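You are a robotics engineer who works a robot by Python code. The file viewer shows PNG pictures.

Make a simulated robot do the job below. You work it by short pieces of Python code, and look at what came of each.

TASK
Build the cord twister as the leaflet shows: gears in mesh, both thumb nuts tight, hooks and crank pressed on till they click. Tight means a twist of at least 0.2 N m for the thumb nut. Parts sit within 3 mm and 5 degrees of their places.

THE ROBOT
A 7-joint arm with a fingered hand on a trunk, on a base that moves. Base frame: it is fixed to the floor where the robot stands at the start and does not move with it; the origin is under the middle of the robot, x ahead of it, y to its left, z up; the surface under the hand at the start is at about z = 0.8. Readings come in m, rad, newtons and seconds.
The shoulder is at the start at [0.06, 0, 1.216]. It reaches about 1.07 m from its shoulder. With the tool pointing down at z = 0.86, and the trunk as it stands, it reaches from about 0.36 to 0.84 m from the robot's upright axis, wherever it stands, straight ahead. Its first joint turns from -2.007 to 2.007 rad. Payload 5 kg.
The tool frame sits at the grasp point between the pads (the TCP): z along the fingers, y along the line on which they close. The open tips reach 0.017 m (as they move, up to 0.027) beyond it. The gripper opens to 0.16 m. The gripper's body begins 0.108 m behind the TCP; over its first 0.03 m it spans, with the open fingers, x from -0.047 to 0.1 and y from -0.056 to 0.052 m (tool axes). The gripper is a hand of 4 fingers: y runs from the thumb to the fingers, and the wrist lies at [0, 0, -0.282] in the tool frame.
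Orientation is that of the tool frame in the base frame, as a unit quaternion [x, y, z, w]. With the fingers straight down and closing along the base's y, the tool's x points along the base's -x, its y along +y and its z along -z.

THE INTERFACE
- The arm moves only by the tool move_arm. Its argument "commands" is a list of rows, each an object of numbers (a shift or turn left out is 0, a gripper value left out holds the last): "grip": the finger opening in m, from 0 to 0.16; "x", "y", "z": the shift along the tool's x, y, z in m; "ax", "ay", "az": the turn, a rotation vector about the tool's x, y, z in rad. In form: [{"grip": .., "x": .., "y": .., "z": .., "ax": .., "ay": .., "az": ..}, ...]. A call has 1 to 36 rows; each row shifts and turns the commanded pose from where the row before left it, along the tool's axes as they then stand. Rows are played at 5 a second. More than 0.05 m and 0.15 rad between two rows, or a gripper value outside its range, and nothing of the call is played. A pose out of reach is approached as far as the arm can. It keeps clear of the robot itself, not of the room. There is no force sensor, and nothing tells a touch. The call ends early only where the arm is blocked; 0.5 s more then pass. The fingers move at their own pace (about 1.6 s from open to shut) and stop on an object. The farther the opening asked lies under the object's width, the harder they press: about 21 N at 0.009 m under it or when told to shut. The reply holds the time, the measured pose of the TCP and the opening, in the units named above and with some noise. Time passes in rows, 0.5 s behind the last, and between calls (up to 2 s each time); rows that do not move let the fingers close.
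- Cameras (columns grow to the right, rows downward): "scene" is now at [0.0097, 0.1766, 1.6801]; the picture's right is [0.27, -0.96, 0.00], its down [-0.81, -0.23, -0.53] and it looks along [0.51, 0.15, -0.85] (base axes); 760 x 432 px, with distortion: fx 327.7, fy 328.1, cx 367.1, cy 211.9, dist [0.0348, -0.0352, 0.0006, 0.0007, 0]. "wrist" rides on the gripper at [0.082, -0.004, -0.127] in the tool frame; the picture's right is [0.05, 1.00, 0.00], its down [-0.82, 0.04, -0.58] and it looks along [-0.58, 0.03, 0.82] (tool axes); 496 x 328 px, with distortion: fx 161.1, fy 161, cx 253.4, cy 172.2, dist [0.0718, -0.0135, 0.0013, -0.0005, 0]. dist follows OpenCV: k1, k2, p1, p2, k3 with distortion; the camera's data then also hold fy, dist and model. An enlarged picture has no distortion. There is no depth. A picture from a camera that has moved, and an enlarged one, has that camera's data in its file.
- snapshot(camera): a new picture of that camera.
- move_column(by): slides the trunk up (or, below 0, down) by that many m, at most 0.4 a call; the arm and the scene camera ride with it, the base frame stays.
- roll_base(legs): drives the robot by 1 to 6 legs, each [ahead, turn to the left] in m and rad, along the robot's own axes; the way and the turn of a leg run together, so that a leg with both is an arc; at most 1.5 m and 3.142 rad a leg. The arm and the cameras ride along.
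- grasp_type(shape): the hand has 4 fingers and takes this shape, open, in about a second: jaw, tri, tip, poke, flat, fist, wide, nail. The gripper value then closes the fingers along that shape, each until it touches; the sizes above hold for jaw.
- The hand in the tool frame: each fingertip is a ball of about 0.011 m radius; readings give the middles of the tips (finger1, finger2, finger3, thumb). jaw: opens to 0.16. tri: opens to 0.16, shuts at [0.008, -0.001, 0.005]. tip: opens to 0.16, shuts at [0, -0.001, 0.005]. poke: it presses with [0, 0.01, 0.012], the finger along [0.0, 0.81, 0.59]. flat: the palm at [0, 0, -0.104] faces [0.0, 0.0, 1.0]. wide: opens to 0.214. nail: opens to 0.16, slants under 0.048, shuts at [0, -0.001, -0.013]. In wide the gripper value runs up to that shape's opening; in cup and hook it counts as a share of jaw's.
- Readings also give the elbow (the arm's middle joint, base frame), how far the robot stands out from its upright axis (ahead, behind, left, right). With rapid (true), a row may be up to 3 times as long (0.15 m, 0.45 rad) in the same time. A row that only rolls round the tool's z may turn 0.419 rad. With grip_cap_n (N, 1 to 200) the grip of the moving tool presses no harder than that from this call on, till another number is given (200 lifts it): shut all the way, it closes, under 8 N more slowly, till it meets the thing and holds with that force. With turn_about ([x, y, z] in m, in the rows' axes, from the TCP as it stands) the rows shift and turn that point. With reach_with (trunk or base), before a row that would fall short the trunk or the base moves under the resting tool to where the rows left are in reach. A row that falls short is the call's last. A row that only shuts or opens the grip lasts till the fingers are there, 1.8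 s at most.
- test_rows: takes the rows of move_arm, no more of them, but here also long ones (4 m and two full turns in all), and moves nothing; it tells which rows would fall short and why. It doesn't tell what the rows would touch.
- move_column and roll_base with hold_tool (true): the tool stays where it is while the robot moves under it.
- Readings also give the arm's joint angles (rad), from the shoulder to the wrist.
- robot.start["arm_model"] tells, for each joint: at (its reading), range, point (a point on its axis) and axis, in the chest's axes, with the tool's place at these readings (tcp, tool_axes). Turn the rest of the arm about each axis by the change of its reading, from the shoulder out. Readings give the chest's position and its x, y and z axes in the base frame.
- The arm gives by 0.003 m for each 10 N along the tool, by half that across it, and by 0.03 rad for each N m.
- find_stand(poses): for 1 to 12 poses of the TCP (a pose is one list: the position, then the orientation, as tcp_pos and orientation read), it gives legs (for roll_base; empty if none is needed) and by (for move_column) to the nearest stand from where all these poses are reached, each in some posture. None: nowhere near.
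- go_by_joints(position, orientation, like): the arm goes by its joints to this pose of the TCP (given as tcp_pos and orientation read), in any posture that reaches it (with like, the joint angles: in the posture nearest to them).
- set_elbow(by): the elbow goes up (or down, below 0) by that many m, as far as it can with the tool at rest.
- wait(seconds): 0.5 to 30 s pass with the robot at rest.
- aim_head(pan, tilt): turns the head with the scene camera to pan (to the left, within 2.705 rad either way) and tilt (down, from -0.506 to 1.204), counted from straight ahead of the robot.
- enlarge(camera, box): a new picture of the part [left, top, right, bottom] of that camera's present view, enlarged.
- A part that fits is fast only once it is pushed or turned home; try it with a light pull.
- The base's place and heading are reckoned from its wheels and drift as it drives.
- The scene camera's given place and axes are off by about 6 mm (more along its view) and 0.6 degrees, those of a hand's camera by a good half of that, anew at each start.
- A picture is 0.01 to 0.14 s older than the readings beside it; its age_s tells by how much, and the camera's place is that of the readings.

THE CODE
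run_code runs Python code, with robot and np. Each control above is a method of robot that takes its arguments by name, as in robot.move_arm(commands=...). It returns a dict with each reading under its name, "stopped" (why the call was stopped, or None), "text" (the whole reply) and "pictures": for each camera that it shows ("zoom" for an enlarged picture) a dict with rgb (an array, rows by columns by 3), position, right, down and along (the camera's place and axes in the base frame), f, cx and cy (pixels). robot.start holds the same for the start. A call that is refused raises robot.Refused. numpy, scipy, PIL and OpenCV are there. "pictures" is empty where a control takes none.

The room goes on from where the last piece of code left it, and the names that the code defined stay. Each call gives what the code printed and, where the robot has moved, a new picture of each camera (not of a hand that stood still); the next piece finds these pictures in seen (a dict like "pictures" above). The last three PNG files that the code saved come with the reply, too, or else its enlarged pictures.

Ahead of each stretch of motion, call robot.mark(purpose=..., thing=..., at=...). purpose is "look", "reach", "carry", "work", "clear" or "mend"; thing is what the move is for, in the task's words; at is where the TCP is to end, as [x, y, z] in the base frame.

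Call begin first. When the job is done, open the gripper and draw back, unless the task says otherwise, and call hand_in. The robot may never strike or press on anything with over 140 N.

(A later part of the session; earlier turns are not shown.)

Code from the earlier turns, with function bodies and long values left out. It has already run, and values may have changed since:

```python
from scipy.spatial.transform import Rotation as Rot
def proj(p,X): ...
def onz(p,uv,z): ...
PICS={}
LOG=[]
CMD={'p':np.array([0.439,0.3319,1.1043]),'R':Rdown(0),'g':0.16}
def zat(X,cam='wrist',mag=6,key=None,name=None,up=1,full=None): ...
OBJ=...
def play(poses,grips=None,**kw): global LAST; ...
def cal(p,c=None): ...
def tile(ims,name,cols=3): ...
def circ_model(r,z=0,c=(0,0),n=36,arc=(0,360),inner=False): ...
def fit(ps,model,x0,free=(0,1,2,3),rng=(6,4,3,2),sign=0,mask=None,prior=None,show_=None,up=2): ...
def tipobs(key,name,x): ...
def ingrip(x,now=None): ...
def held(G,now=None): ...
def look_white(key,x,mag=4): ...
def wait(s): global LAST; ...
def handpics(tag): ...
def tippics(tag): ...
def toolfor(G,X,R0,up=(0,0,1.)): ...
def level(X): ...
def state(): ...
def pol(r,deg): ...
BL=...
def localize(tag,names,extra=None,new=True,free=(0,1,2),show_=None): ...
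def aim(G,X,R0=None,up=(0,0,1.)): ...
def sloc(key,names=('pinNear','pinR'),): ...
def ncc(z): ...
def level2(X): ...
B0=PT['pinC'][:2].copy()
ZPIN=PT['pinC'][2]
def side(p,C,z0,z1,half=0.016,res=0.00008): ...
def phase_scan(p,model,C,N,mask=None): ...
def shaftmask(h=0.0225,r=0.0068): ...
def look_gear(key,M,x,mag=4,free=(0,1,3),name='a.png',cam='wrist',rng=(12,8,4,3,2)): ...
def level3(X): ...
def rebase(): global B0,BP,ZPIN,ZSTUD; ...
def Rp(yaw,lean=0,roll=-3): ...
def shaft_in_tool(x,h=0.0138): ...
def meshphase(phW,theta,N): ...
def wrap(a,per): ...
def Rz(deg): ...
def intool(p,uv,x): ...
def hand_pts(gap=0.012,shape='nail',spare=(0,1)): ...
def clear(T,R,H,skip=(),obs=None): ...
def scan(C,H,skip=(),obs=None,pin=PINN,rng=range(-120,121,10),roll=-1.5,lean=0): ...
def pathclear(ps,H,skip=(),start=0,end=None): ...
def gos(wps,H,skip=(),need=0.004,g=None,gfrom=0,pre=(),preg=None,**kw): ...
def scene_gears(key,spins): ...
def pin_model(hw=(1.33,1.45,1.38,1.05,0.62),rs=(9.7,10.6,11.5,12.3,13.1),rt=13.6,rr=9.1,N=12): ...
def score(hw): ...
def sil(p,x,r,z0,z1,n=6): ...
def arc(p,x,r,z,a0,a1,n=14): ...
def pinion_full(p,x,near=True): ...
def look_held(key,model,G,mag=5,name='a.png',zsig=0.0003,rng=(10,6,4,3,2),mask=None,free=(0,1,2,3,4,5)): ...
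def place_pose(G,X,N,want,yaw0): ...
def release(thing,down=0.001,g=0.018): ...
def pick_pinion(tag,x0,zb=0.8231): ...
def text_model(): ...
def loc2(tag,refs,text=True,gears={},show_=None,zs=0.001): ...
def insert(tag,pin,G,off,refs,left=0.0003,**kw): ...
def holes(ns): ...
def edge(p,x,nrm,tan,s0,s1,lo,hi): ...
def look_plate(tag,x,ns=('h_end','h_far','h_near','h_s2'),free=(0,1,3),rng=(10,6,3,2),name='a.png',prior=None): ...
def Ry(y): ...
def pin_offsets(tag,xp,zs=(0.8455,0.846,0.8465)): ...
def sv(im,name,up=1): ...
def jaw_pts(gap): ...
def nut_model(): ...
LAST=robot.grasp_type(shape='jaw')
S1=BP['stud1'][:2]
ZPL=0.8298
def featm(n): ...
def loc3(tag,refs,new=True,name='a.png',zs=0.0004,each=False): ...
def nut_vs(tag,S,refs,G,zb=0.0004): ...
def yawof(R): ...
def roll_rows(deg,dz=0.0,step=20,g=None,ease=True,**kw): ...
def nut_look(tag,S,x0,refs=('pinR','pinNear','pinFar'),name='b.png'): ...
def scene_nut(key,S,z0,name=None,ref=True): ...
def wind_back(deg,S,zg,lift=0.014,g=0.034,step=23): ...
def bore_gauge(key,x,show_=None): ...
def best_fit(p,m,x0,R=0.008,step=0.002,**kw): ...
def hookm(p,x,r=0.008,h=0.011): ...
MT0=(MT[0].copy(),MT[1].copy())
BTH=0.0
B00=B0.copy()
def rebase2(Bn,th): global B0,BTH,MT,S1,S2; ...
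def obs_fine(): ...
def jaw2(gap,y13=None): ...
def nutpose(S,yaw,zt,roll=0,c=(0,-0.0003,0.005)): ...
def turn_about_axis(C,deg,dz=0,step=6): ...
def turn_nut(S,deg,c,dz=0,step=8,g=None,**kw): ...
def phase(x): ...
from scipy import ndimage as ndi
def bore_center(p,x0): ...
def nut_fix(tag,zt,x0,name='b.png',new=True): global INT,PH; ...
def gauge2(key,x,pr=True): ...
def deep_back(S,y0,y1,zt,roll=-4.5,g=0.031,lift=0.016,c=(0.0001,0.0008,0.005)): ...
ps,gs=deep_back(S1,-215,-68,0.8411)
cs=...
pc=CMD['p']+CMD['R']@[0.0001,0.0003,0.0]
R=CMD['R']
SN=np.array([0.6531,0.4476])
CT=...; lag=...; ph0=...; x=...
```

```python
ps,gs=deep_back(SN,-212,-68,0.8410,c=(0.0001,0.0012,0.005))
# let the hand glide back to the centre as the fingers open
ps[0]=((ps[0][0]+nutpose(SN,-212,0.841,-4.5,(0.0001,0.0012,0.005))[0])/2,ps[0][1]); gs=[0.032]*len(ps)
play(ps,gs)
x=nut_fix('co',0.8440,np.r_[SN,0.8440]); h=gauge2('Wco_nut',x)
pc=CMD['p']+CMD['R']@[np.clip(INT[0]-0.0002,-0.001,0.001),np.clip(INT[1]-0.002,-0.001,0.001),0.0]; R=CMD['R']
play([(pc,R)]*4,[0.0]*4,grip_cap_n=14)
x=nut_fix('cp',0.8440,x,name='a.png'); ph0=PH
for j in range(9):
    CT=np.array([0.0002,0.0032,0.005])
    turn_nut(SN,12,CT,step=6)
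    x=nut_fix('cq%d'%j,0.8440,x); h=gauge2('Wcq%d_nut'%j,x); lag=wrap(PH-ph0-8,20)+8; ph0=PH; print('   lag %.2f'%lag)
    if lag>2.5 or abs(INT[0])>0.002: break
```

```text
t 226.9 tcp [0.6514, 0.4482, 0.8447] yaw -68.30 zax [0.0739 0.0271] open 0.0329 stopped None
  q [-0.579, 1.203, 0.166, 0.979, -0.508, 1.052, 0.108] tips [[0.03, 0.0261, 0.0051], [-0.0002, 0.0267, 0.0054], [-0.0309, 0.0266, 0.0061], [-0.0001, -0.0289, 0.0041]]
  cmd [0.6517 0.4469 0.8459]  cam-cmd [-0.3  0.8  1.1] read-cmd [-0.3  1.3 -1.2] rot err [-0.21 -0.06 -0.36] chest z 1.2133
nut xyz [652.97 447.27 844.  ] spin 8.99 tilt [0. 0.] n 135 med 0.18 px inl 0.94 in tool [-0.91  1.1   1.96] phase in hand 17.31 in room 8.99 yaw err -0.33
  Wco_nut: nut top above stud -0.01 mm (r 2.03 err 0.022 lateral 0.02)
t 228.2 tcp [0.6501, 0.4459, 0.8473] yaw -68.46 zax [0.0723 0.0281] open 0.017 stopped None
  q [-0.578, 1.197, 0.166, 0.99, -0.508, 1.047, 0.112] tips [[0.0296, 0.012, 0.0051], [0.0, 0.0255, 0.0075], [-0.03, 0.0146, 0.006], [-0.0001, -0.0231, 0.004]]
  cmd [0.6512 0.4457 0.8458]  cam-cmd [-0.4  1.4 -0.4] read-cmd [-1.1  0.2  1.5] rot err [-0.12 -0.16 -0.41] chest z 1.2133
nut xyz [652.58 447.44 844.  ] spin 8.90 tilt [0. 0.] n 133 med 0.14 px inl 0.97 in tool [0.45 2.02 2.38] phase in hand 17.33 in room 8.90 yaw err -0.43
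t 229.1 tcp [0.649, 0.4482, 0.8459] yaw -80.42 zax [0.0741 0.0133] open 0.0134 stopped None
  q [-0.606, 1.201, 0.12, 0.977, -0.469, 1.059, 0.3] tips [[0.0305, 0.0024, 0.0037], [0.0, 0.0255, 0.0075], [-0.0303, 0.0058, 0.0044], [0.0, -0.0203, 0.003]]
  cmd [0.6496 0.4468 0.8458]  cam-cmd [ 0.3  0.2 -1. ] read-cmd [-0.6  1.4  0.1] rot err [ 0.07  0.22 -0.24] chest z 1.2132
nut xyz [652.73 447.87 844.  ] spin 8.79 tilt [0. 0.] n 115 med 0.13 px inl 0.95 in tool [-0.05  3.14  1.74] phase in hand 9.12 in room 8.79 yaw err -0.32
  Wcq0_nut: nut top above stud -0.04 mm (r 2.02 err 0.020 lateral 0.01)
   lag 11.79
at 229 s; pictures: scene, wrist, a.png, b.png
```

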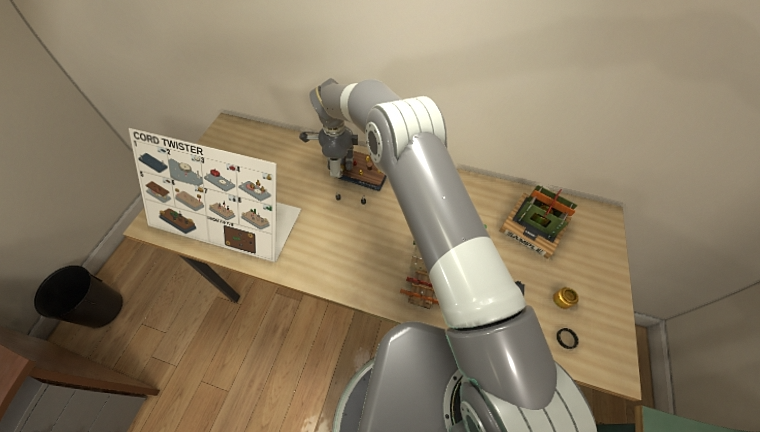

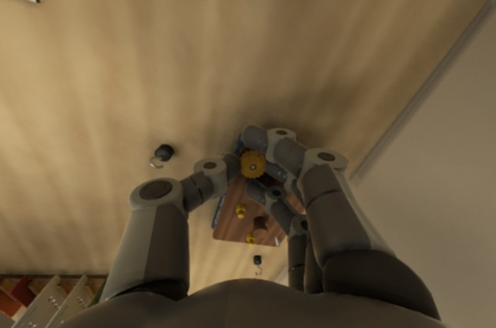

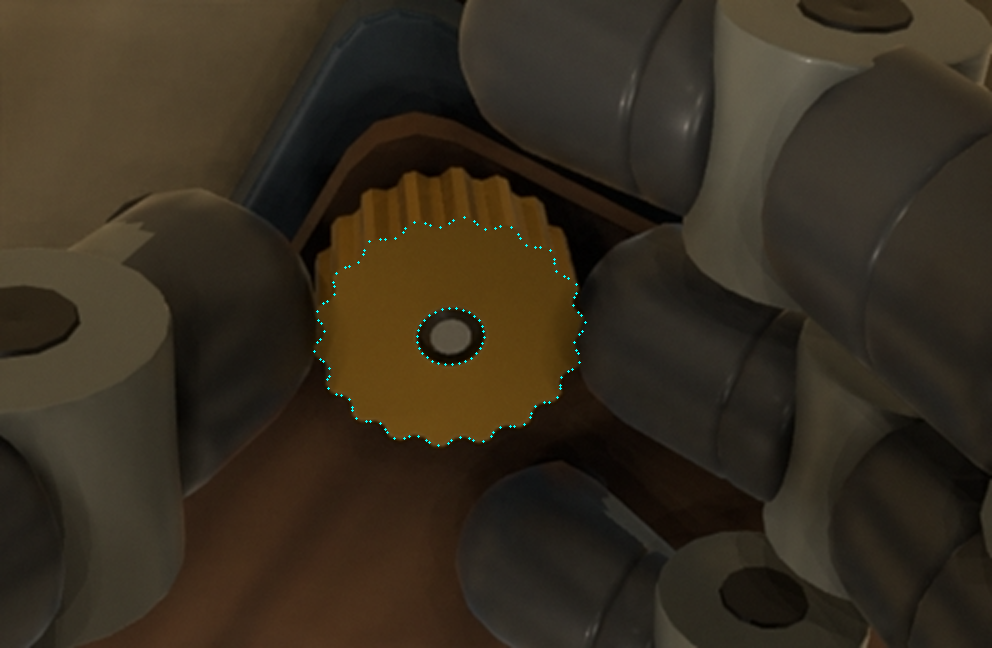

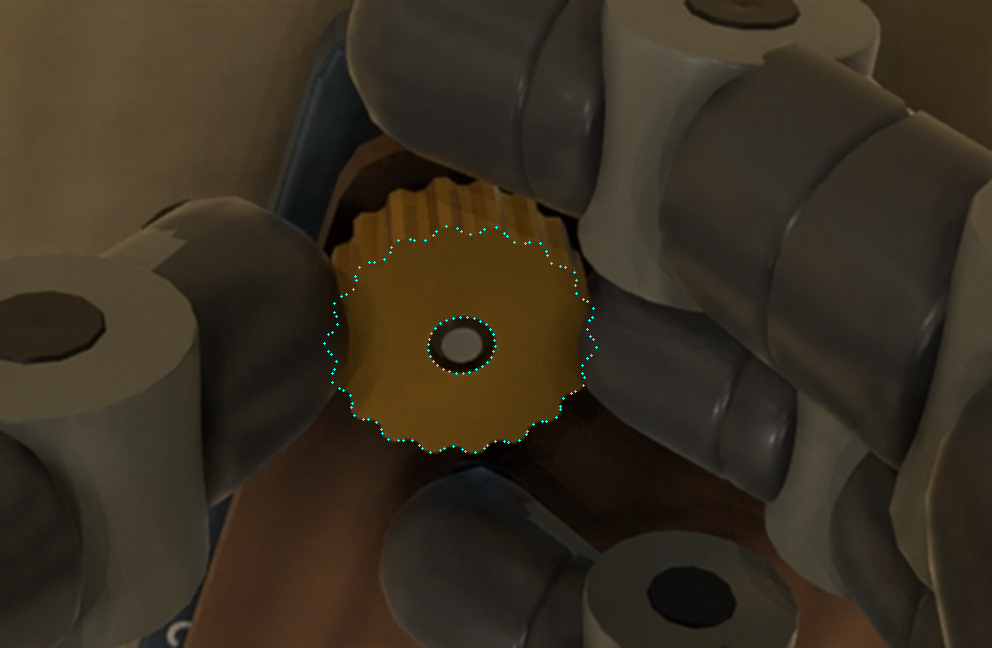

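```python
turn_nut(SN,6,CT,step=3)
x=nut_fix('cr0',0.8440,x); h=gauge2('Wcr0_nut',x); lag=wrap(PH-ph0-8,20)+8; ph0=PH; print('   lag %.2f'%lag)
zb=zat(OBJ['base'],cam='scene',key='Scr_base',name='c.png',up=1.5)
def scene_base(key,x0=None):
    p=cal(PICS[key]); xs,i0=best_fit(p,MT0,np.r_[B0+[0.0008,0.0004],ZPIN,np.radians(BTH)],R=0.002,free=(0,1,3))
    c=xs[:2]+(Rz(np.degrees(xs[3]))@np.r_[MT0[0].mean(0)[:2],0])[:2]
    print('scene: base',(xs[:2]*1000).round(2),'spin %.2f'%np.degrees(xs[3]),'text centre',(c*1000).round(2),i0); return xs
scene_base('Scr_base'); 
_B=B0.copy(); B0=B00; scene_base('Sbm_base'); scene_base('Sbt_base'); B0=_B
```

```text
t 229.8 tcp [0.6485, 0.4485, 0.8458] yaw -85.78 zax [0.0818 0.0058] open 0.0123 stopped None
  q [-0.621, 1.197, 0.094, 0.983, -0.452, 1.054, 0.4] tips [[0.0303, 0.0003, 0.0044], [0.0, 0.0255, 0.0075], [-0.03, 0.0039, 0.003], [0.0002, -0.019, 0.003]]
  cmd [0.6495 0.4472 0.8458]  cam-cmd [-0.8  1.2 -0.3] read-cmd [-1.   1.3 -0. ] rot err [ 0.1  -0.19  0.13] chest z 1.2132
nut xyz [652.84 448.03 844.  ] spin 5.74 tilt [0. 0.] n 117 med 0.17 px inl 0.95 in tool [-0.31  3.8   2.02] phase in hand 11.57 in room 5.74 yaw err 0.17
  Wcr0_nut: nut top above stud -0.03 mm (r 2.03 err 0.021 lateral 0.01)
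   lag 2.45
scene: base [683.92 356.15] spin -0.06 text centre [630.82 346.27] n 214 med 0.18 px inl 0.88
scene: base [683.49 361.85] spin 0.23 text centre [630.44 351.7 ] n 216 med 0.16 px inl 0.93
scene: base [683.36 361.82] spin 0.36 text centre [630.33 351.54] n 213 med 0.16 px inl 0.88
at 230 s; pictures: scene, wrist, b.png, c.png
```

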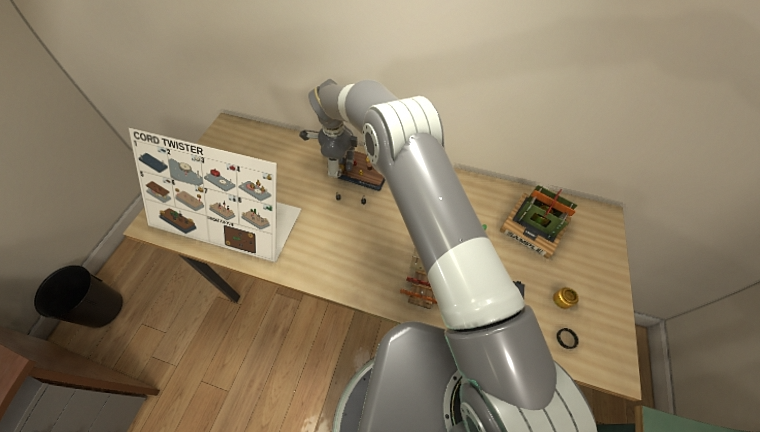

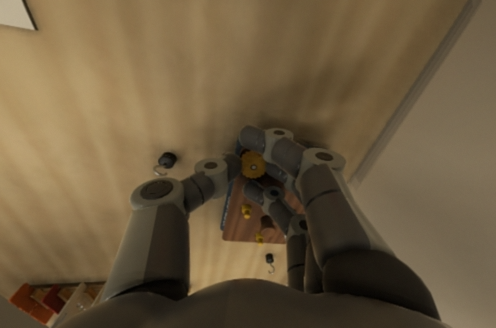

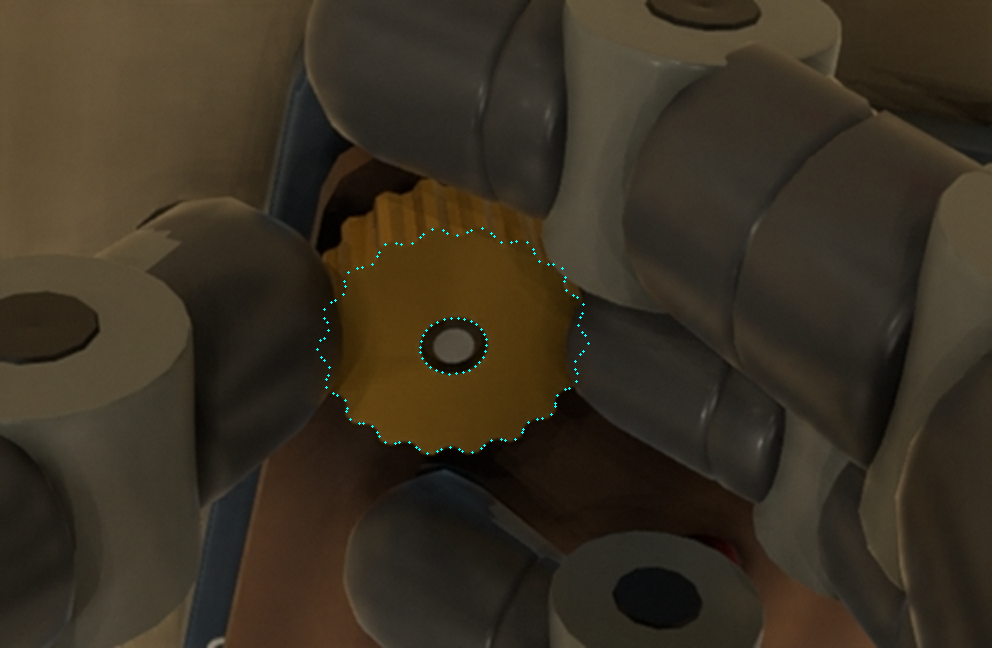

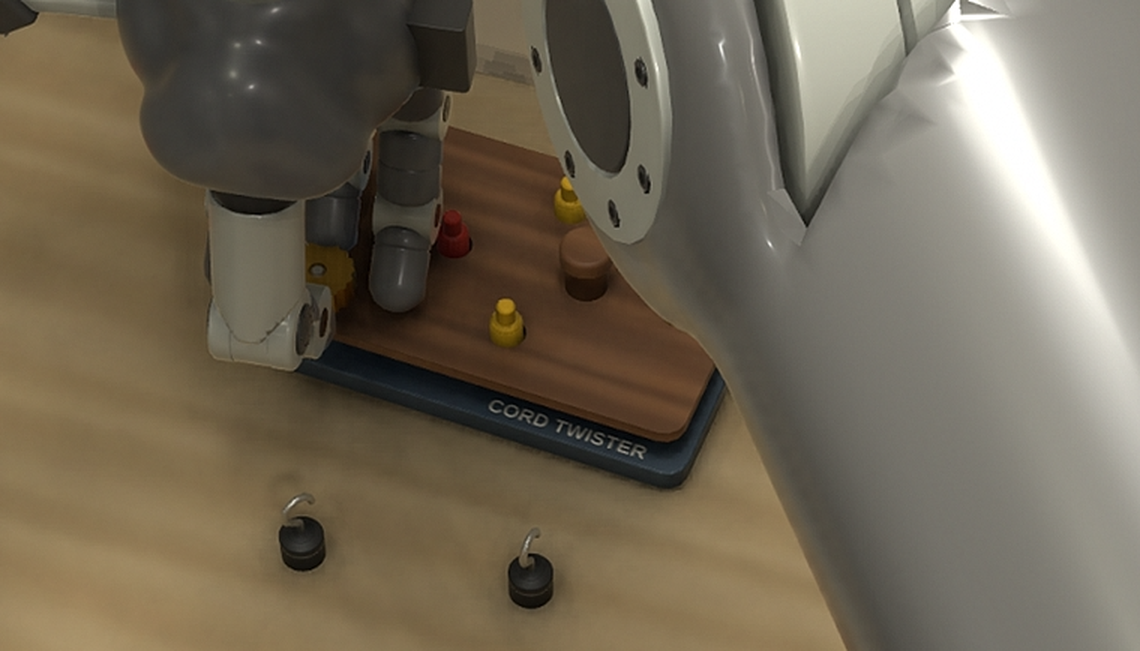

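```python
pc=CMD['p']+CMD['R']@[-0.0004,-0.0006,0.0003]; R=CMD['R']
play([(pc,R)]*4,[0.0]*4,grip_cap_n=200)
x=nut_fix('cs',0.8440,x,name='a.png'); ph0=PH
for j in range(3):
    CT=np.array([0.0002,np.clip(INT[1]-0.0005,0.002,0.006),0.005])
    turn_nut(SN,5,CT,step=2.5)
    x=nut_fix('ct%d'%j,0.8440,x); lag=wrap(PH-ph0-8,20)+8; ph0=PH; print('   lag %.2f'%lag)
    zb=zat(OBJ['base'],cam='scene',key='Sct%d_base'%j,name='c.png',up=1.5); xs=scene_base('Sct%d_base'%j)
    if lag>3.5 or abs(INT[0])>0.002 or np.degrees(xs[3])<-1: break
```

```text
t 230.6 tcp [0.6477, 0.4485, 0.8445] yaw -86.28 zax [0.0817 0.0083] open 0.0094 stopped None
  q [-0.623, 1.197, 0.094, 0.984, -0.45, 1.054, 0.405] tips [[0.0304, -0.0052, 0.0018], [-0.0006, 0.026, 0.0071], [-0.0298, -0.0003, 0.0024], [0.0, -0.018, 0.0027]]
  cmd [0.649  0.4467 0.8455]  cam-cmd [-0.5  2.3 -0.1] read-cmd [-1.3  1.8 -1. ] rot err [ 0.14 -0.18 -0.2 ] chest z 1.2125
nut xyz [653.14 448.62 844.  ] spin 5.39 tilt [0. 0.] n 111 med 0.12 px inl 0.92 in tool [0.15 4.68 1.48] phase in hand 11.62 in room 5.39 yaw err -0.23
t 231.4 tcp [0.6476, 0.4484, 0.8458] yaw -91.38 zax [ 0.0833 -0.0024] open 0.0093 stopped None
  q [-0.639, 1.199, 0.072, 0.976, -0.436, 1.061, 0.489] tips [[0.0304, -0.0052, 0.0018], [-0.0006, 0.026, 0.0071], [-0.0298, -0.0003, 0.0024], [0.0, -0.018, 0.0027]]
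  cmd [0.6485 0.4475 0.8455]  cam-cmd [ 1.   1.2 -0.6] read-cmd [-0.9  0.9  0.3] rot err [-0.02 -0.3  -0.16] chest z 1.2125
nut xyz [653.55 447.89 844.  ] spin 1.10 tilt [0. 0.] n 110 med 0.13 px inl 0.93 in tool [-0.22  4.87  1.79] phase in hand 12.36 in room 1.10 yaw err -0.26
   lag 0.74
scene: base [683.33 356.15] spin -0.05 text centre [630.23 346.26] n 213 med 0.17 px inl 0.90
t 232.0 tcp [0.6476, 0.4489, 0.8458] yaw -95.83 zax [ 0.0815 -0.0098] open 0.0092 stopped None
  q [-0.649, 1.204, 0.052, 0.965, -0.422, 1.073, 0.559] tips [[0.0304, -0.0052, 0.0018], [-0.0006, 0.026, 0.0071], [-0.0298, -0.0003, 0.0024], [-0.0006, -0.0169, 0.004]]
  cmd [0.6484 0.4479 0.8455]  cam-cmd [0.3 0.1 1. ] read-cmd [-0.8  1.   0.3] rot err [-0.15 -0.25  0.09] chest z 1.2125
nut xyz [653.28 447.05 844.  ] spin 17.10 tilt [0. 0.] n 112 med 0.19 px inl 0.91 in tool [-0.69  5.    2.35] phase in hand 12.97 in room 17.10 yaw err 0.13
   lag 0.61
scene: base [683.36 356.14] spin -0.05 text centre [630.26 346.25] n 213 med 0.17 px inl 0.88
t 232.7 tcp [0.6477, 0.4488, 0.8454] yaw -100.72 zax [ 0.0821 -0.0176] open 0.0091 stopped None
  q [-0.663, 1.211, 0.031, 0.949, -0.41, 1.089, 0.635] tips [[0.0304, -0.0052, 0.0018], [-0.0006, 0.026, 0.0071], [-0.0298, -0.0003, 0.0024], [-0.0006, -0.0169, 0.004]]
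  cmd [0.6483 0.4483 0.8455]  cam-cmd [0.5 1.3 0.6] read-cmd [-0.6  0.5 -0.1] rot err [-0.05 -0.3   0.24] chest z 1.2124
nut xyz [653.28 447.48 844.  ] spin -7.56 tilt [0. 0.] n 108 med 0.13 px inl 0.93 in tool [-0.52  5.08  2.08] phase in hand 13.18 in room 12.44 yaw err 0.26
   lag 0.21
scene: base [683.33 356.06] spin -0.05 text centre [630.23 346.17] n 213 med 0.18 px inl 0.88
at 233 s; pictures: scene, wrist, a.png, b.png, c.png
```

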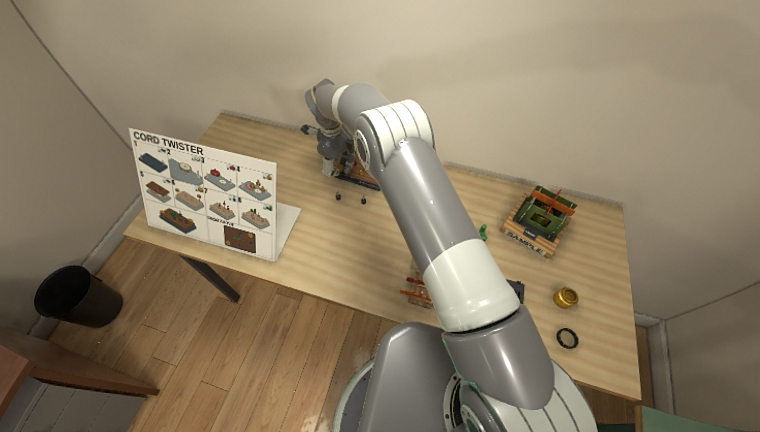

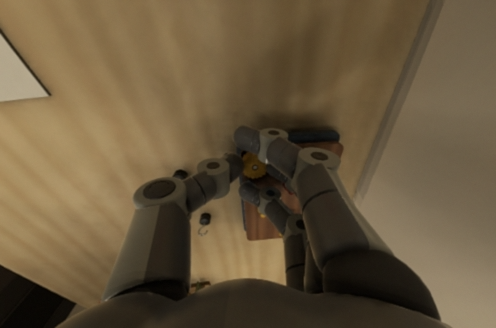

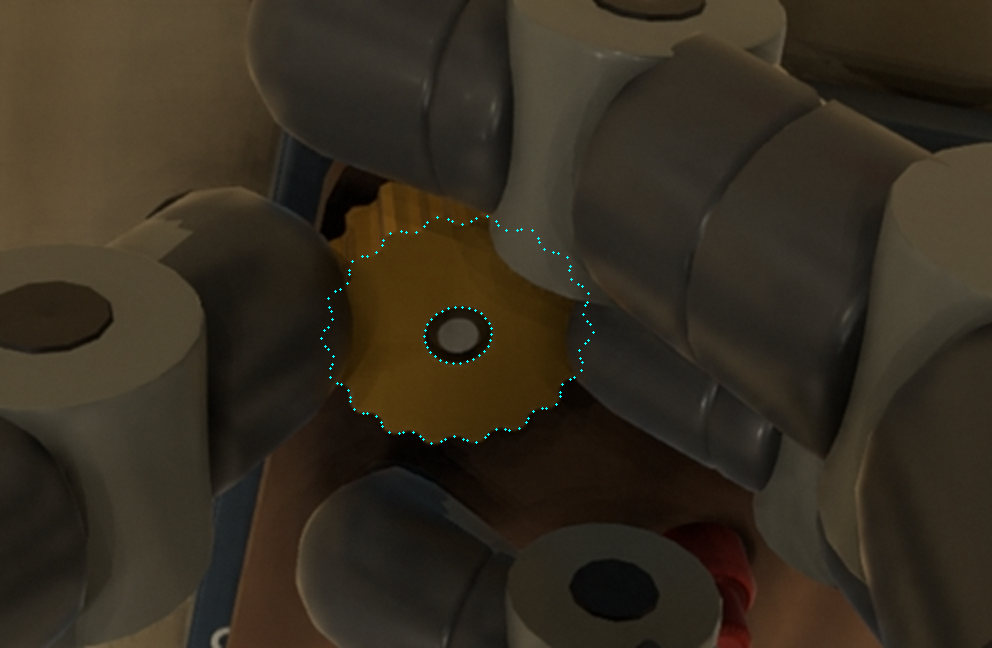

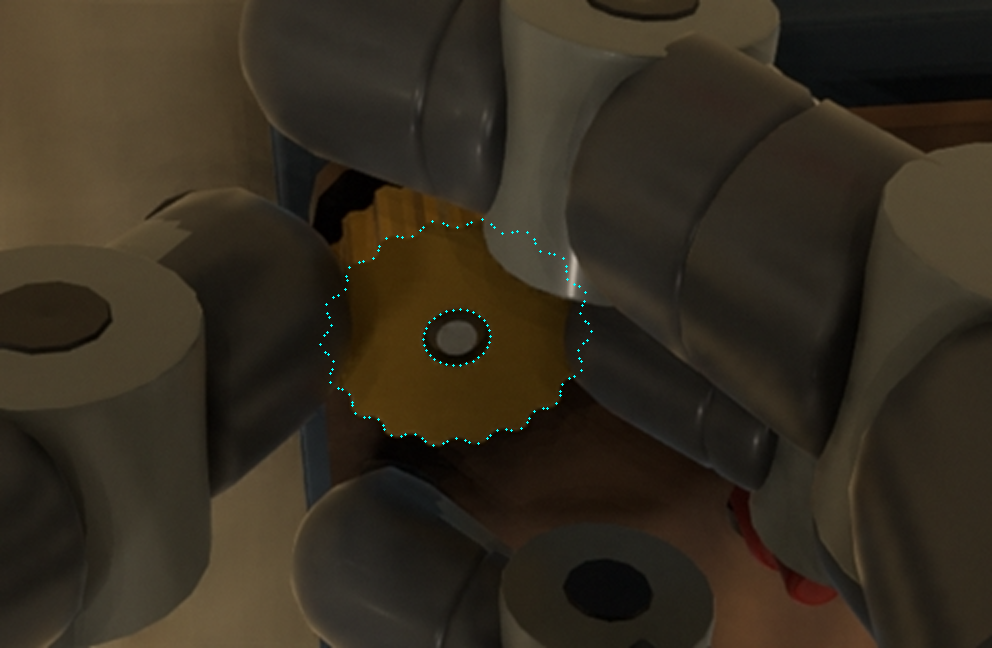

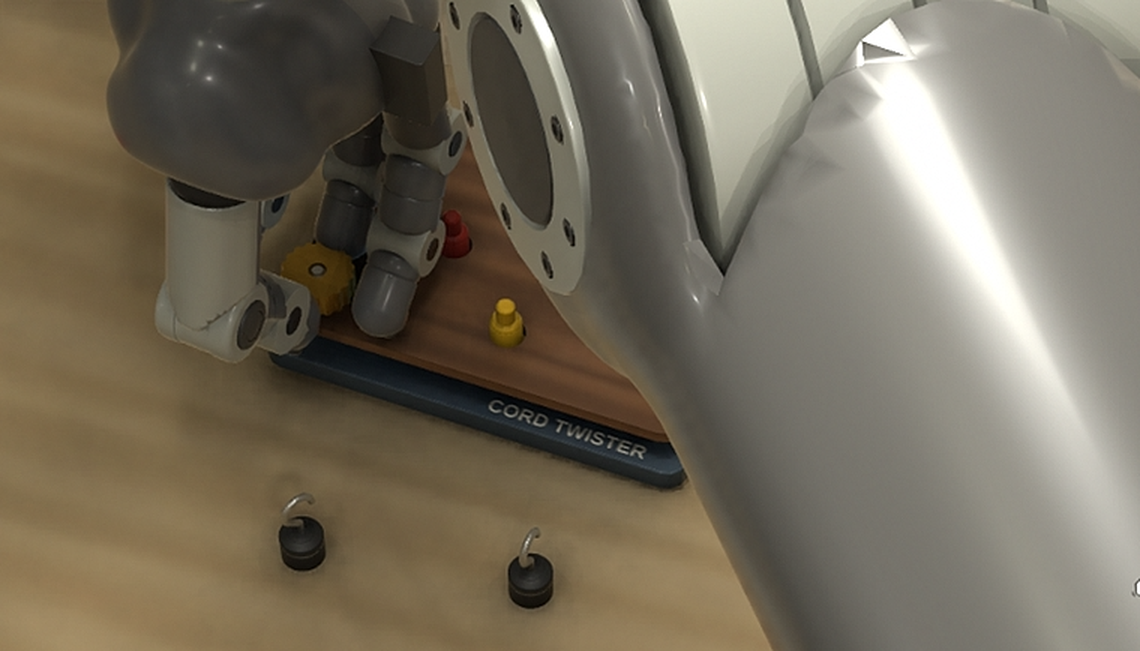

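```python
def tighten(tag,n,step=5,zt=0.844,lagmax=2.0,scene=True):
    global ph0,x
    for j in range(n):
        CT=np.array([np.clip(INT[0]*0.3,-0.0005,0.0005),np.clip(INT[1]-0.0005,0.002,0.006),0.005])
        turn_nut(SN,step,CT,step=2.5)
        x=nut_fix('%s%d'%(tag,j),zt,x); lag=wrap(PH-ph0-8,20)+8; ph0=PH
        ye=wrap(yawof(Rot.from_quat(LAST['orientation']).as_matrix())-yawof(CMD['R']),360)
        print('   lag %.2f  read yaw err %.2f'%(lag,ye))
        if lag>lagmax or abs(INT[0])>0.002: break
        pd=loc3('%s%d'%(tag,j),[],name=None) if False else None
        if scene:
            zb=zat(OBJ['base'],cam='scene',key='S%s%d_base'%(tag,j),name='c.png',up=1.5); xs=scene_base('S%s%d_base'%(tag,j))
            if abs(np.degrees(xs[3])-BTH)>1: break
tighten('cu',4)
```

```text
t 233.3 tcp [0.6477, 0.4493, 0.8454] yaw -105.61 zax [ 0.0805 -0.0267] open 0.0087 stopped None
  q [-0.675, 1.218, 0.01, 0.932, -0.398, 1.108, 0.709] tips [[0.0304, -0.0052, 0.0018], [-0.0006, 0.026, 0.0071], [-0.0308, -0.0011, 0.0024], [-0.0006, -0.0169, 0.004]]
  cmd [0.6484 0.4491 0.8455]  cam-cmd [ 1.  -0.6 -0. ] read-cmd [-0.7  0.2 -0.1] rot err [-0.39 -0.32  0.38] chest z 1.2125
nut xyz [653.51 447.25 844.  ] spin 7.74 tilt [0. 0.] n 105 med 0.12 px inl 0.91 in tool [-0.31  5.17  1.87] phase in hand 13.34 in room 7.74 yaw err 0.39
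   lag 0.16  read yaw err 0.39
scene: base [683.36 356.14] spin -0.06 text centre [630.25 346.26] n 214 med 0.17 px inl 0.87
t 233.9 tcp [0.6478, 0.4504, 0.846] yaw -111.21 zax [ 0.0747 -0.0313] open 0.0086 stopped None
  q [-0.684, 1.225, -0.007, 0.92, -0.382, 1.122, 0.789] tips [[0.0306, -0.0058, 0.0016], [-0.0006, 0.026, 0.0071], [-0.0308, -0.0011, 0.0024], [-0.0006, -0.0169, 0.004]]
  cmd [0.6484 0.4495 0.8455]  cam-cmd [-0.  1.  1.] read-cmd [-0.6  0.9  0.5] rot err [ 0.06 -0.07 -0.13] chest z 1.2125
nut xyz [652.92 447.6  844.  ] spin 2.45 tilt [0. 0.] n 106 med 0.14 px inl 0.90 in tool [-0.67  5.16  2.43] phase in hand 13.62 in room 2.45 yaw err -0.17
   lag 0.28  read yaw err -0.21
scene: base [683.29 355.68] spin -0.45 text centre [630.12 346.16] n 210 med 0.19 px inl 0.83
t 234.6 tcp [0.648, 0.4508, 0.8459] yaw -115.92 zax [ 0.0775 -0.041 ] open 0.0085 stopped None
  q [-0.698, 1.232, -0.031, 0.904, -0.372, 1.138, 0.867] tips [[0.0306, -0.0058, 0.0016], [-0.0006, 0.026, 0.0071], [-0.0308, -0.0011, 0.0024], [-0.0006, -0.0169, 0.004]]
  cmd [0.6487 0.45   0.8455]  cam-cmd [-0.2 -0.2  0.8] read-cmd [-0.7  0.8  0.4] rot err [-0.39 -0.4   0.17] chest z 1.2125
nut xyz [652.96 447.32 844.  ] spin -2.09 tilt [0. 0.] n 110 med 0.16 px inl 0.94 in tool [-0.6   5.21  2.36] phase in hand 13.78 in room 17.91 yaw err 0.13
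   lag 0.16  read yaw err 0.08
scene: base [683.35 355.96] spin -0.16 text centre [630.23 346.17] n 160 med 0.20 px inl 0.81
t 235.2 tcp [0.6473, 0.4535, 0.8451] yaw -121.02 zax [ 0.0719 -0.0419] open 0.0085 stopped None
  q [-0.705, 1.241, -0.047, 0.888, -0.356, 1.155, 0.939] tips [[0.0306, -0.0058, 0.0016], [-0.0006, 0.026, 0.0071], [-0.0308, -0.0011, 0.0024], [-0.0006, -0.0169, 0.004]]
  cmd [0.6488 0.4504 0.8455]  cam-cmd [0.4 1.2 1.2] read-cmd [-1.5  3.1 -0.4] rot err [-0.1  -0.26 -0.02] chest z 1.2124
nut xyz [652.75 448.55 844.  ] spin 13.32 tilt [0. 0.] n 106 med 0.14 px inl 0.89 in tool [-0.65  5.27  2.21] phase in hand 14.35 in room 13.32 yaw err -0.02
   lag 0.56  read yaw err -0.02
scene: base [683.37 356.02] spin -0.05 text centre [630.26 346.13] n 154 med 0.23 px inl 0.86
at 235 s; pictures: scene, wrist, b.png, c.png
```

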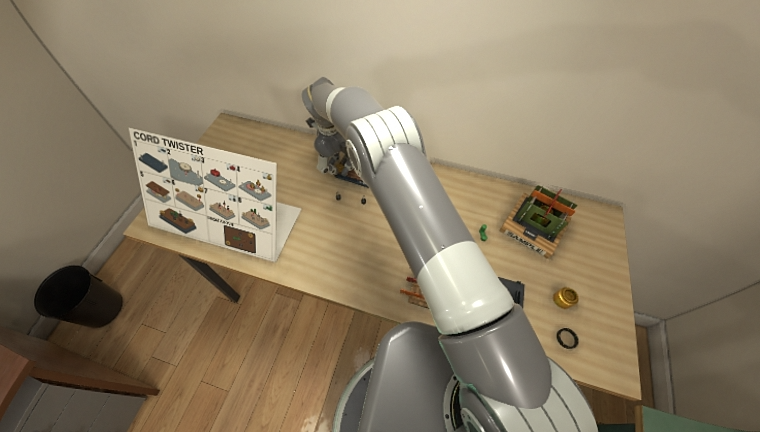

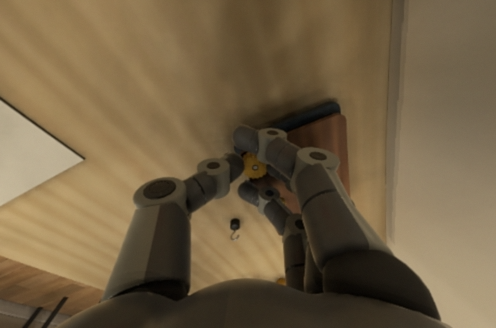

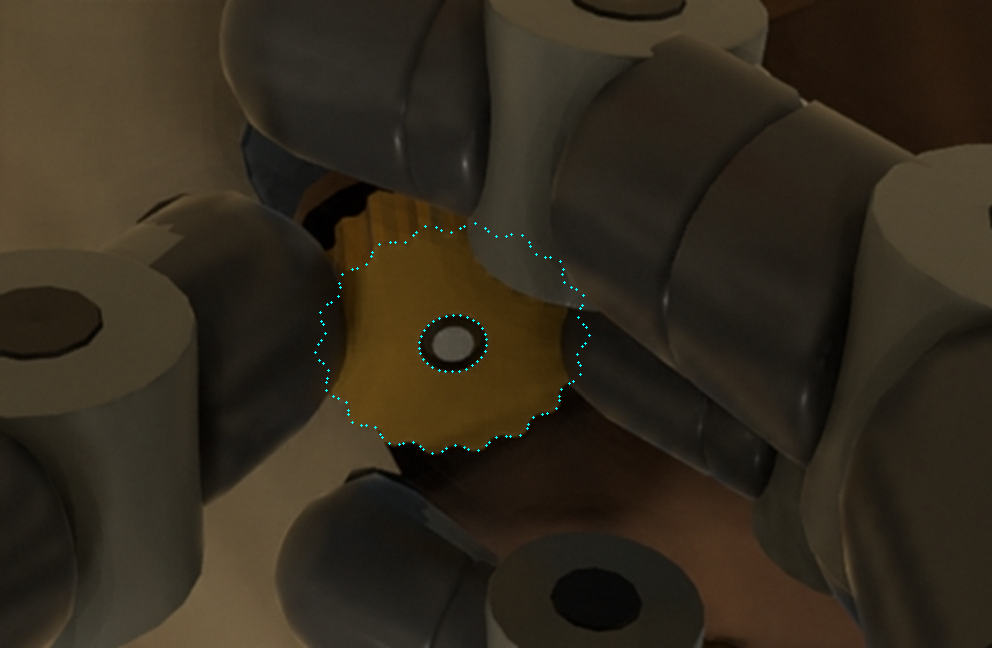

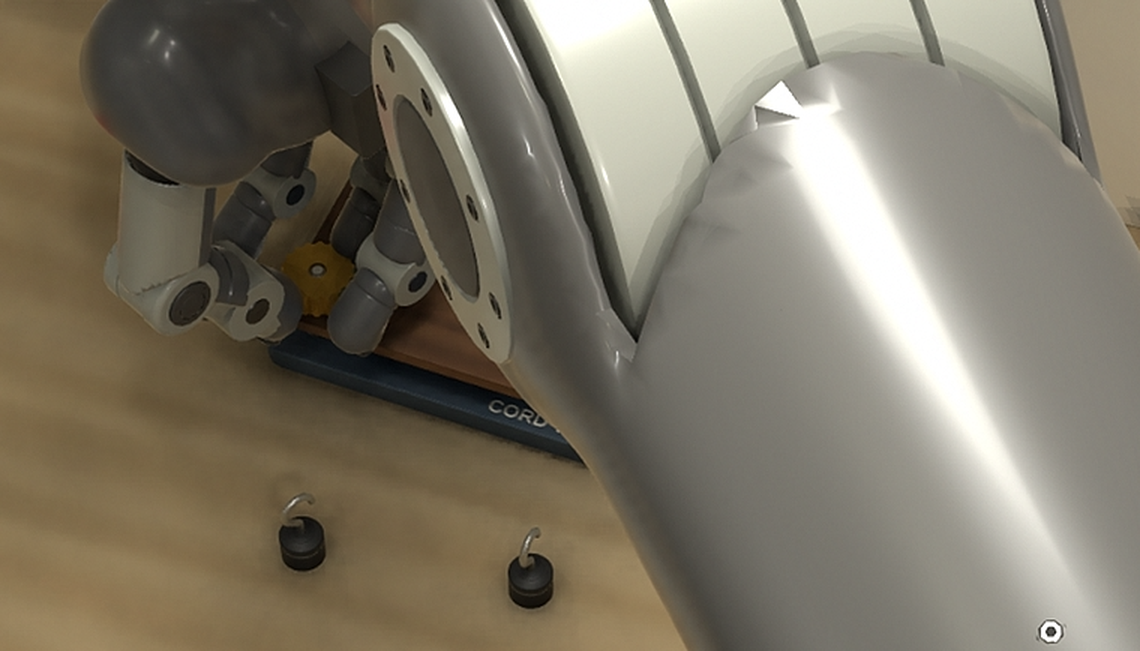

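```python
def base_edge(tag,u,vs,z,name=None):
    """direction of an end edge (u const) seen by the wrist camera"""
    uu=np.array([np.cos(np.radians(84)),np.sin(np.radians(84)),0]); vv=np.array([-uu[1],uu[0],0])
    P=np.array([u*uu+v*vv for v in np.linspace(*vs,30)]); T=np.tile(vv,(30,1))
    c=np.r_[B0,z]+P.mean(0); zz=zat(c,key='W%s_edge'%tag,mag=3); ims=[]
    xx,i=fit(cal(zz),(P-P.mean(0),T),np.r_[c,np.radians(BTH)],free=(1,3),rng=(6,4,2),show_=ims,up=1.5)
    if name: tile([np.clip(ims[0]*1.7,0,255).astype(np.uint8)],name,1)
    print('   edge spin %.2f shift %.2f'%(np.degrees(xx[3]),(xx[1]-c[1])*1000),i); return np.degrees(xx[3])
e0=base_edge('cv',0.102,(-0.043,-0.012),ZPL,'c.png')
for k in range(6):
    tighten('cv%d'%k,1,scene=False,step=6); e=base_edge('cv%d'%k,0.102,(-0.043,-0.012),ZPL,'c.png')
    L=LOG[-1]
    if abs(e-e0)>1.2 or abs(INT[0])>0.002 or wrap(PH-14.35-8,20)+8>3.5: break
```

```text
edge spin -0.53 shift 1.73 n 30 med 0.04 px inl 1.00
t 236.0 tcp [0.6476, 0.4539, 0.845] yaw -127.08 zax [ 0.0696 -0.0502] open 0.0085 stopped None
  q [-0.716, 1.251, -0.072, 0.869, -0.34, 1.176, 1.03] tips [[0.0306, -0.0058, 0.0016], [-0.0006, 0.026, 0.0071], [-0.0308, -0.0011, 0.0024], [-0.0006, -0.0169, 0.004]]
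  cmd [0.6491 0.4509 0.8455]  cam-cmd [-0.3  0.9  1. ] read-cmd [-1.5  3.  -0.5] rot err [-0.22 -0.38 -0.06] chest z 1.2125
nut xyz [652.59 448.69 844.  ] spin 7.87 tilt [0. 0.] n 103 med 0.13 px inl 0.94 in tool [-0.37  5.26  2.1 ] phase in hand 14.94 in room 7.87 yaw err -0.07
   lag 0.59  read yaw err -0.08
   edge spin -0.46 shift 1.79 n 30 med 0.05 px inl 1.00
t 237.0 tcp [0.6489, 0.4526, 0.8468] yaw -133.18 zax [ 0.0629 -0.0598] open 0.0084 stopped None
  q [-0.726, 1.265, -0.094, 0.841, -0.326, 1.208, 1.117] tips [[0.0306, -0.0058, 0.0016], [-0.0006, 0.026, 0.0071], [-0.0308, -0.0011, 0.0024], [-0.0006, -0.0169, 0.004]]
  cmd [0.6494 0.4512 0.8455]  cam-cmd [ 0.1  0.1 -0.7] read-cmd [-0.5  1.4  1.3] rot err [-0.35 -0.23 -0.08] chest z 1.2125
nut xyz [653.13 447.73 844.  ] spin 2.78 tilt [0. 0.] n 105 med 0.11 px inl 0.92 in tool [-0.26  5.36  2.14] phase in hand 15.90 in room 2.78 yaw err -0.12
   lag 0.96  read yaw err -0.18
   edge spin -0.29 shift 1.05 n 30 med 0.03 px inl 1.00
t 238.0 tcp [0.6507, 0.4533, 0.8458] yaw -139.10 zax [ 0.0535 -0.0633] open 0.0068 stopped None
  q [-0.731, 1.278, -0.113, 0.815, -0.312, 1.234, 1.201] tips [[0.0302, -0.0071, 0.0017], [-0.0006, 0.026, 0.0071], [-0.0303, -0.0016, 0.002], [-0.0006, -0.0169, 0.004]]
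  cmd [0.6497 0.4516 0.8455]  cam-cmd [0.8 1.1 1.3] read-cmd [1.  1.7 0.3] rot err [-0.2  -0.12 -0.16] chest z 1.2125
nut xyz [645.82 487.6  844.  ] spin 14.44 tilt [0. 0.] n 18 med 0.37 px inl 0.72 in tool [ 19.47 -29.51  -0.36] phase in hand 13.57 in room 14.44 yaw err -0.13
   lag 17.67  read yaw err -0.10
   edge spin -0.41 shift 1.08 n 30 med 0.04 px inl 1.00
at 238 s; pictures: scene, wrist, b.png, c.png
```

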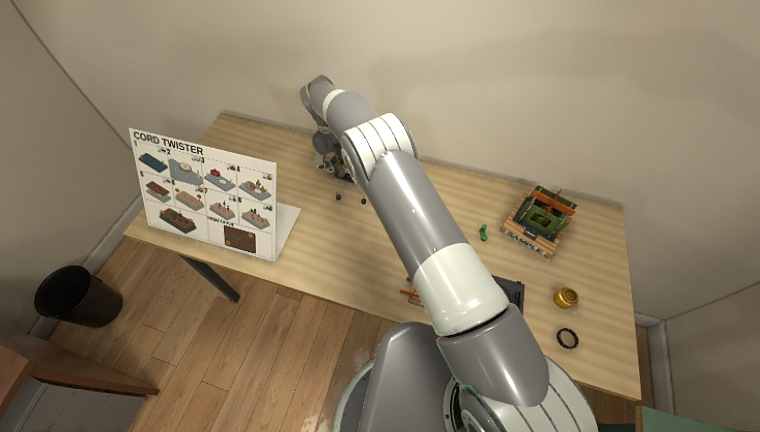

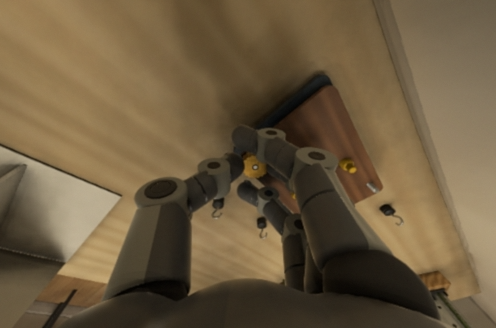

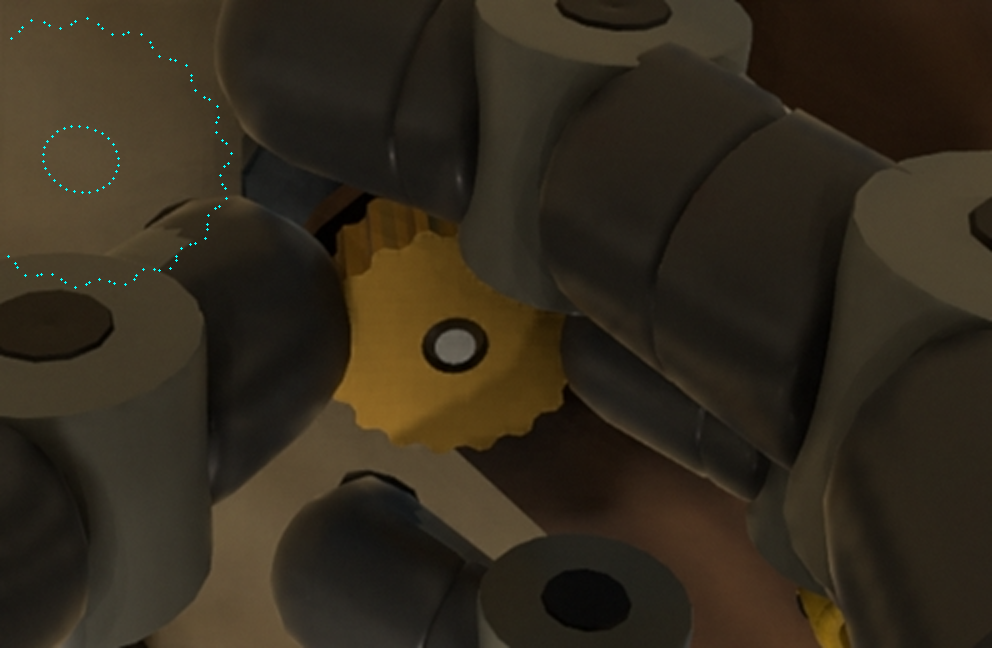

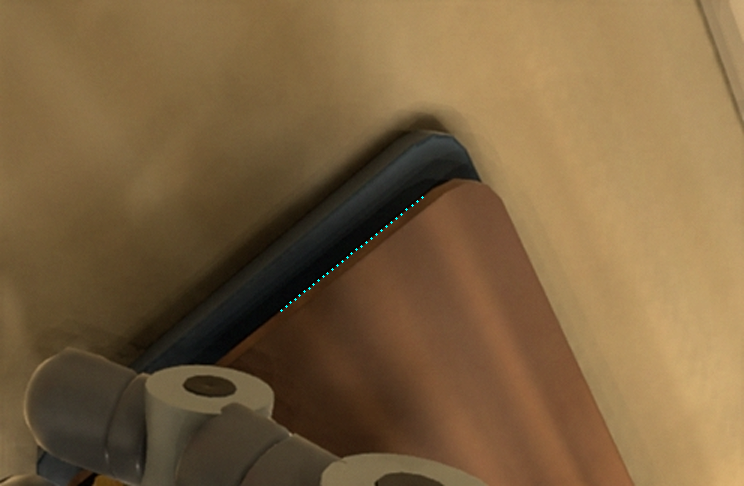

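```python
def bore_center(p,x0):
    im=p['rgb'].astype(float); u=proj(p,x0[:3])[0]; s=np.linalg.norm(proj(p,np.array(x0[:3])+0.0033*np.array(p['right']))[0]-u)
    ch=ndi.gaussian_filter(im[...,0]-im[...,2],0.8)
    yy,xx=np.mgrid[:im.shape[0],:im.shape[1]]; rr=np.hypot(xx-u[0],yy-u[1]); ref=np.median(ch[(rr<2.6*s)&(rr>1.5*s)]); best=None
    for f in (0.7,0.55,0.4):
        m=ndi.binary_opening(ch>f*ref,iterations=1); holes_=ndi.binary_fill_holes(ndi.binary_fill_holes(m)&~m); L,n=ndi.label(holes_)
        for j in range(1,n+1):
            a=(L==j).sum(); c=np.array(ndi.center_of_mass(L==j))[::-1]; sc=abs(np.log(a/(np.pi*s*s*0.84)))+np.linalg.norm(c-u)/s/6
            if best is None or sc<best[0]: best=(sc,c)
    X=np.array(onz(p,best[1],x0[2])).reshape(-1)
    return fit(p,circ_model(0.00331,n=30,inner=True),np.r_[X[:3],0,0,0],free=(0,1),rng=(2,2))[0]
x=nut_fix('cv20',0.844,np.r_[SN,0.844],new=False); print('lag',PH-15.90); ph0=PH
def tighten2(tag,n,step=6,lagmax=3.0,edge=None):
    global ph0,x
    for k in range(n):
        p_=ph0; tighten('%s%d'%(tag,k),1,scene=False,step=step); lag=wrap(PH-p_-8,20)+8
        e=edge('%s%d'%(tag,k)) if edge else 0
        if abs(e-e0)>1.2 or abs(INT[0])>0.002 or lag>lagmax: break
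if wrap(PH-15.9-8,20)+8<3: tighten2('cw',6,edge=lambda t:base_edge(t,0.102,(-0.043,-0.012),ZPL,'c.png'))
```

```text
nut xyz [653.64 448.04 844.  ] spin 17.48 tilt [0. 0.] n 102 med 0.12 px inl 0.94 in tool [-0.5   5.4   2.51] phase in hand 16.62 in room 17.48 yaw err -0.13
lag 0.7157374305751656
t 238.8 tcp [0.6511, 0.4536, 0.8458] yaw -144.93 zax [ 0.0419 -0.0664] open 0.0068 stopped None
  q [-0.737, 1.295, -0.133, 0.784, -0.298, 1.269, 1.279] tips [[0.0302, -0.0071, 0.0017], [-0.0006, 0.026, 0.0071], [-0.0303, -0.0016, 0.002], [-0.0006, -0.0169, 0.004]]
  cmd [0.6502 0.452  0.8455]  cam-cmd [-0.1  0.   1.5] read-cmd [0.9 1.6 0.3] rot err [-0.38  0.04  0.08] chest z 1.2124
nut xyz [653.47 447.74 844.  ] spin -7.03 tilt [0. 0.] n 110 med 0.12 px inl 0.88 in tool [-0.31  5.49  2.55] phase in hand 17.89 in room 12.97 yaw err 0.08
   lag 1.28  read yaw err 0.07
   edge spin -0.48 shift 0.51 n 30 med 0.05 px inl 1.00
t 239.6 tcp [0.6503, 0.4533, 0.846] yaw -150.68 zax [ 0.041  -0.0698] open 0.0068 stopped None
  q [-0.742, 1.302, -0.15, 0.768, -0.283, 1.281, 1.367] tips [[0.0302, -0.0071, 0.0017], [-0.0006, 0.026, 0.0071], [-0.0303, -0.0016, 0.002], [-0.0006, -0.0169, 0.004]]
  cmd [0.6506 0.4523 0.8455]  cam-cmd [ 1.6 -0.4  0.6] read-cmd [-0.3  1.   0.5] rot err [-0.13 -0.13  0.38] chest z 1.2125
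nut xyz [653.4  447.39 844.  ] spin 8.56 tilt [0. 0.] n 102 med 0.13 px inl 0.93 in tool [-0.46  5.48  2.32] phase in hand 19.20 in room 8.56 yaw err 0.35
   lag 1.31  read yaw err 0.32
   edge spin -0.41 shift 0.00 n 30 med 0.05 px inl 1.00
t 240.4 tcp [0.6507, 0.4535, 0.8458] yaw -156.79 zax [ 0.0302 -0.0774] open 0.0068 stopped None
  q [-0.747, 1.325, -0.175, 0.724, -0.274, 1.328, 1.452] tips [[0.0302, -0.0071, 0.0017], [-0.0006, 0.026, 0.0071], [-0.0303, -0.0016, 0.002], [-0.0006, -0.0169, 0.004]]
  cmd [0.6511 0.4526 0.8455]  cam-cmd [0.5 0.3 0.2] read-cmd [-0.4  0.9  0.3] rot err [-0.39  0.02  0.12] chest z 1.2124
nut xyz [653.3  447.73 844.  ] spin 4.99 tilt [0. 0.] n 105 med 0.21 px inl 0.92 in tool [-0.11  5.54  2.11] phase in hand 1.83 in room 4.99 yaw err 0.16
   lag 2.62  read yaw err 0.21
   edge spin -0.48 shift 0.11 n 30 med 0.04 px inl 1.00
t 241.2 tcp [0.6509, 0.4545, 0.8462] yaw -162.62 zax [ 0.0268 -0.0828] open 0.0067 stopped None
  q [-0.75, 1.335, -0.192, 0.707, -0.26, 1.346, 1.539] tips [[0.0302, -0.0071, 0.0017], [-0.0006, 0.026, 0.0071], [-0.0303, -0.0016, 0.002], [-0.0006, -0.0169, 0.004]]
  cmd [0.6515 0.4528 0.8455]  cam-cmd [ 0.7  1.  -0.9] read-cmd [-0.6  1.7  0.7] rot err [-0.41 -0.1   0.4 ] chest z 1.2125
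nut xyz [653.48 448.36 844.  ] spin 1.64 tilt [0. 0.] n 102 med 0.28 px inl 0.96 in tool [0.21 5.56 1.88] phase in hand 4.25 in room 1.64 yaw err 0.39
   lag 2.42  read yaw err 0.38
   edge spin -0.43 shift 0.47 n 30 med 0.06 px inl 1.00
t 242.2 tcp [0.6511, 0.4542, 0.8463] yaw -168.86 zax [ 0.0113 -0.0752] open 0.0067 stopped None
  q [-0.749, 1.346, -0.206, 0.686, -0.241, 1.37, 1.625] tips [[0.0302, -0.0071, 0.0017], [-0.0006, 0.026, 0.0071], [-0.0303, -0.0016, 0.002], [0.0003, -0.0176, 0.0041]]
  cmd [0.652  0.4529 0.8455]  cam-cmd [ 0.1 -0.5 -0.4] read-cmd [-0.9  1.3  0.8] rot err [-0.02  0.14  0.25] chest z 1.2125
nut xyz [653.44 448.   844.  ] spin -3.08 tilt [0. 0.] n 102 med 0.24 px inl 0.93 in tool [0.67 5.3  2.05] phase in hand 5.72 in room 16.92 yaw err 0.20
   lag 1.47  read yaw err 0.14
   edge spin -0.39 shift -0.11 n 30 med 0.04 px inl 1.00
t 243.1 tcp [0.6535, 0.4537, 0.8455] yaw -174.49 zax [ 0.0077 -0.0777] open 0.0067 stopped None
  q [-0.752, 1.358, -0.223, 0.663, -0.229, 1.391, 1.71] tips [[0.0302, -0.0071, 0.0017], [-0.0006, 0.026, 0.0071], [-0.0303, -0.0016, 0.002], [0.0003, -0.0176, 0.0041]]
  cmd [0.6524 0.4527 0.8455]  cam-cmd [0.3 0.3 0.6] read-cmd [1.1 1.  0. ] rot err [ 0.05 -0.03  0.55] chest z 1.2125
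nut xyz [653.95 447.69 844.  ] spin 12.44 tilt [0. 0.] n 107 med 0.21 px inl 0.96 in tool [0.49 5.42 2.11] phase in hand 6.91 in room 12.44 yaw err 0.53
   lag 1.19  read yaw err 0.51
   edge spin -0.38 shift -0.62 n 30 med 0.03 px inl 1.00
at 243 s; pictures: scene, wrist, b.png, c.png
```

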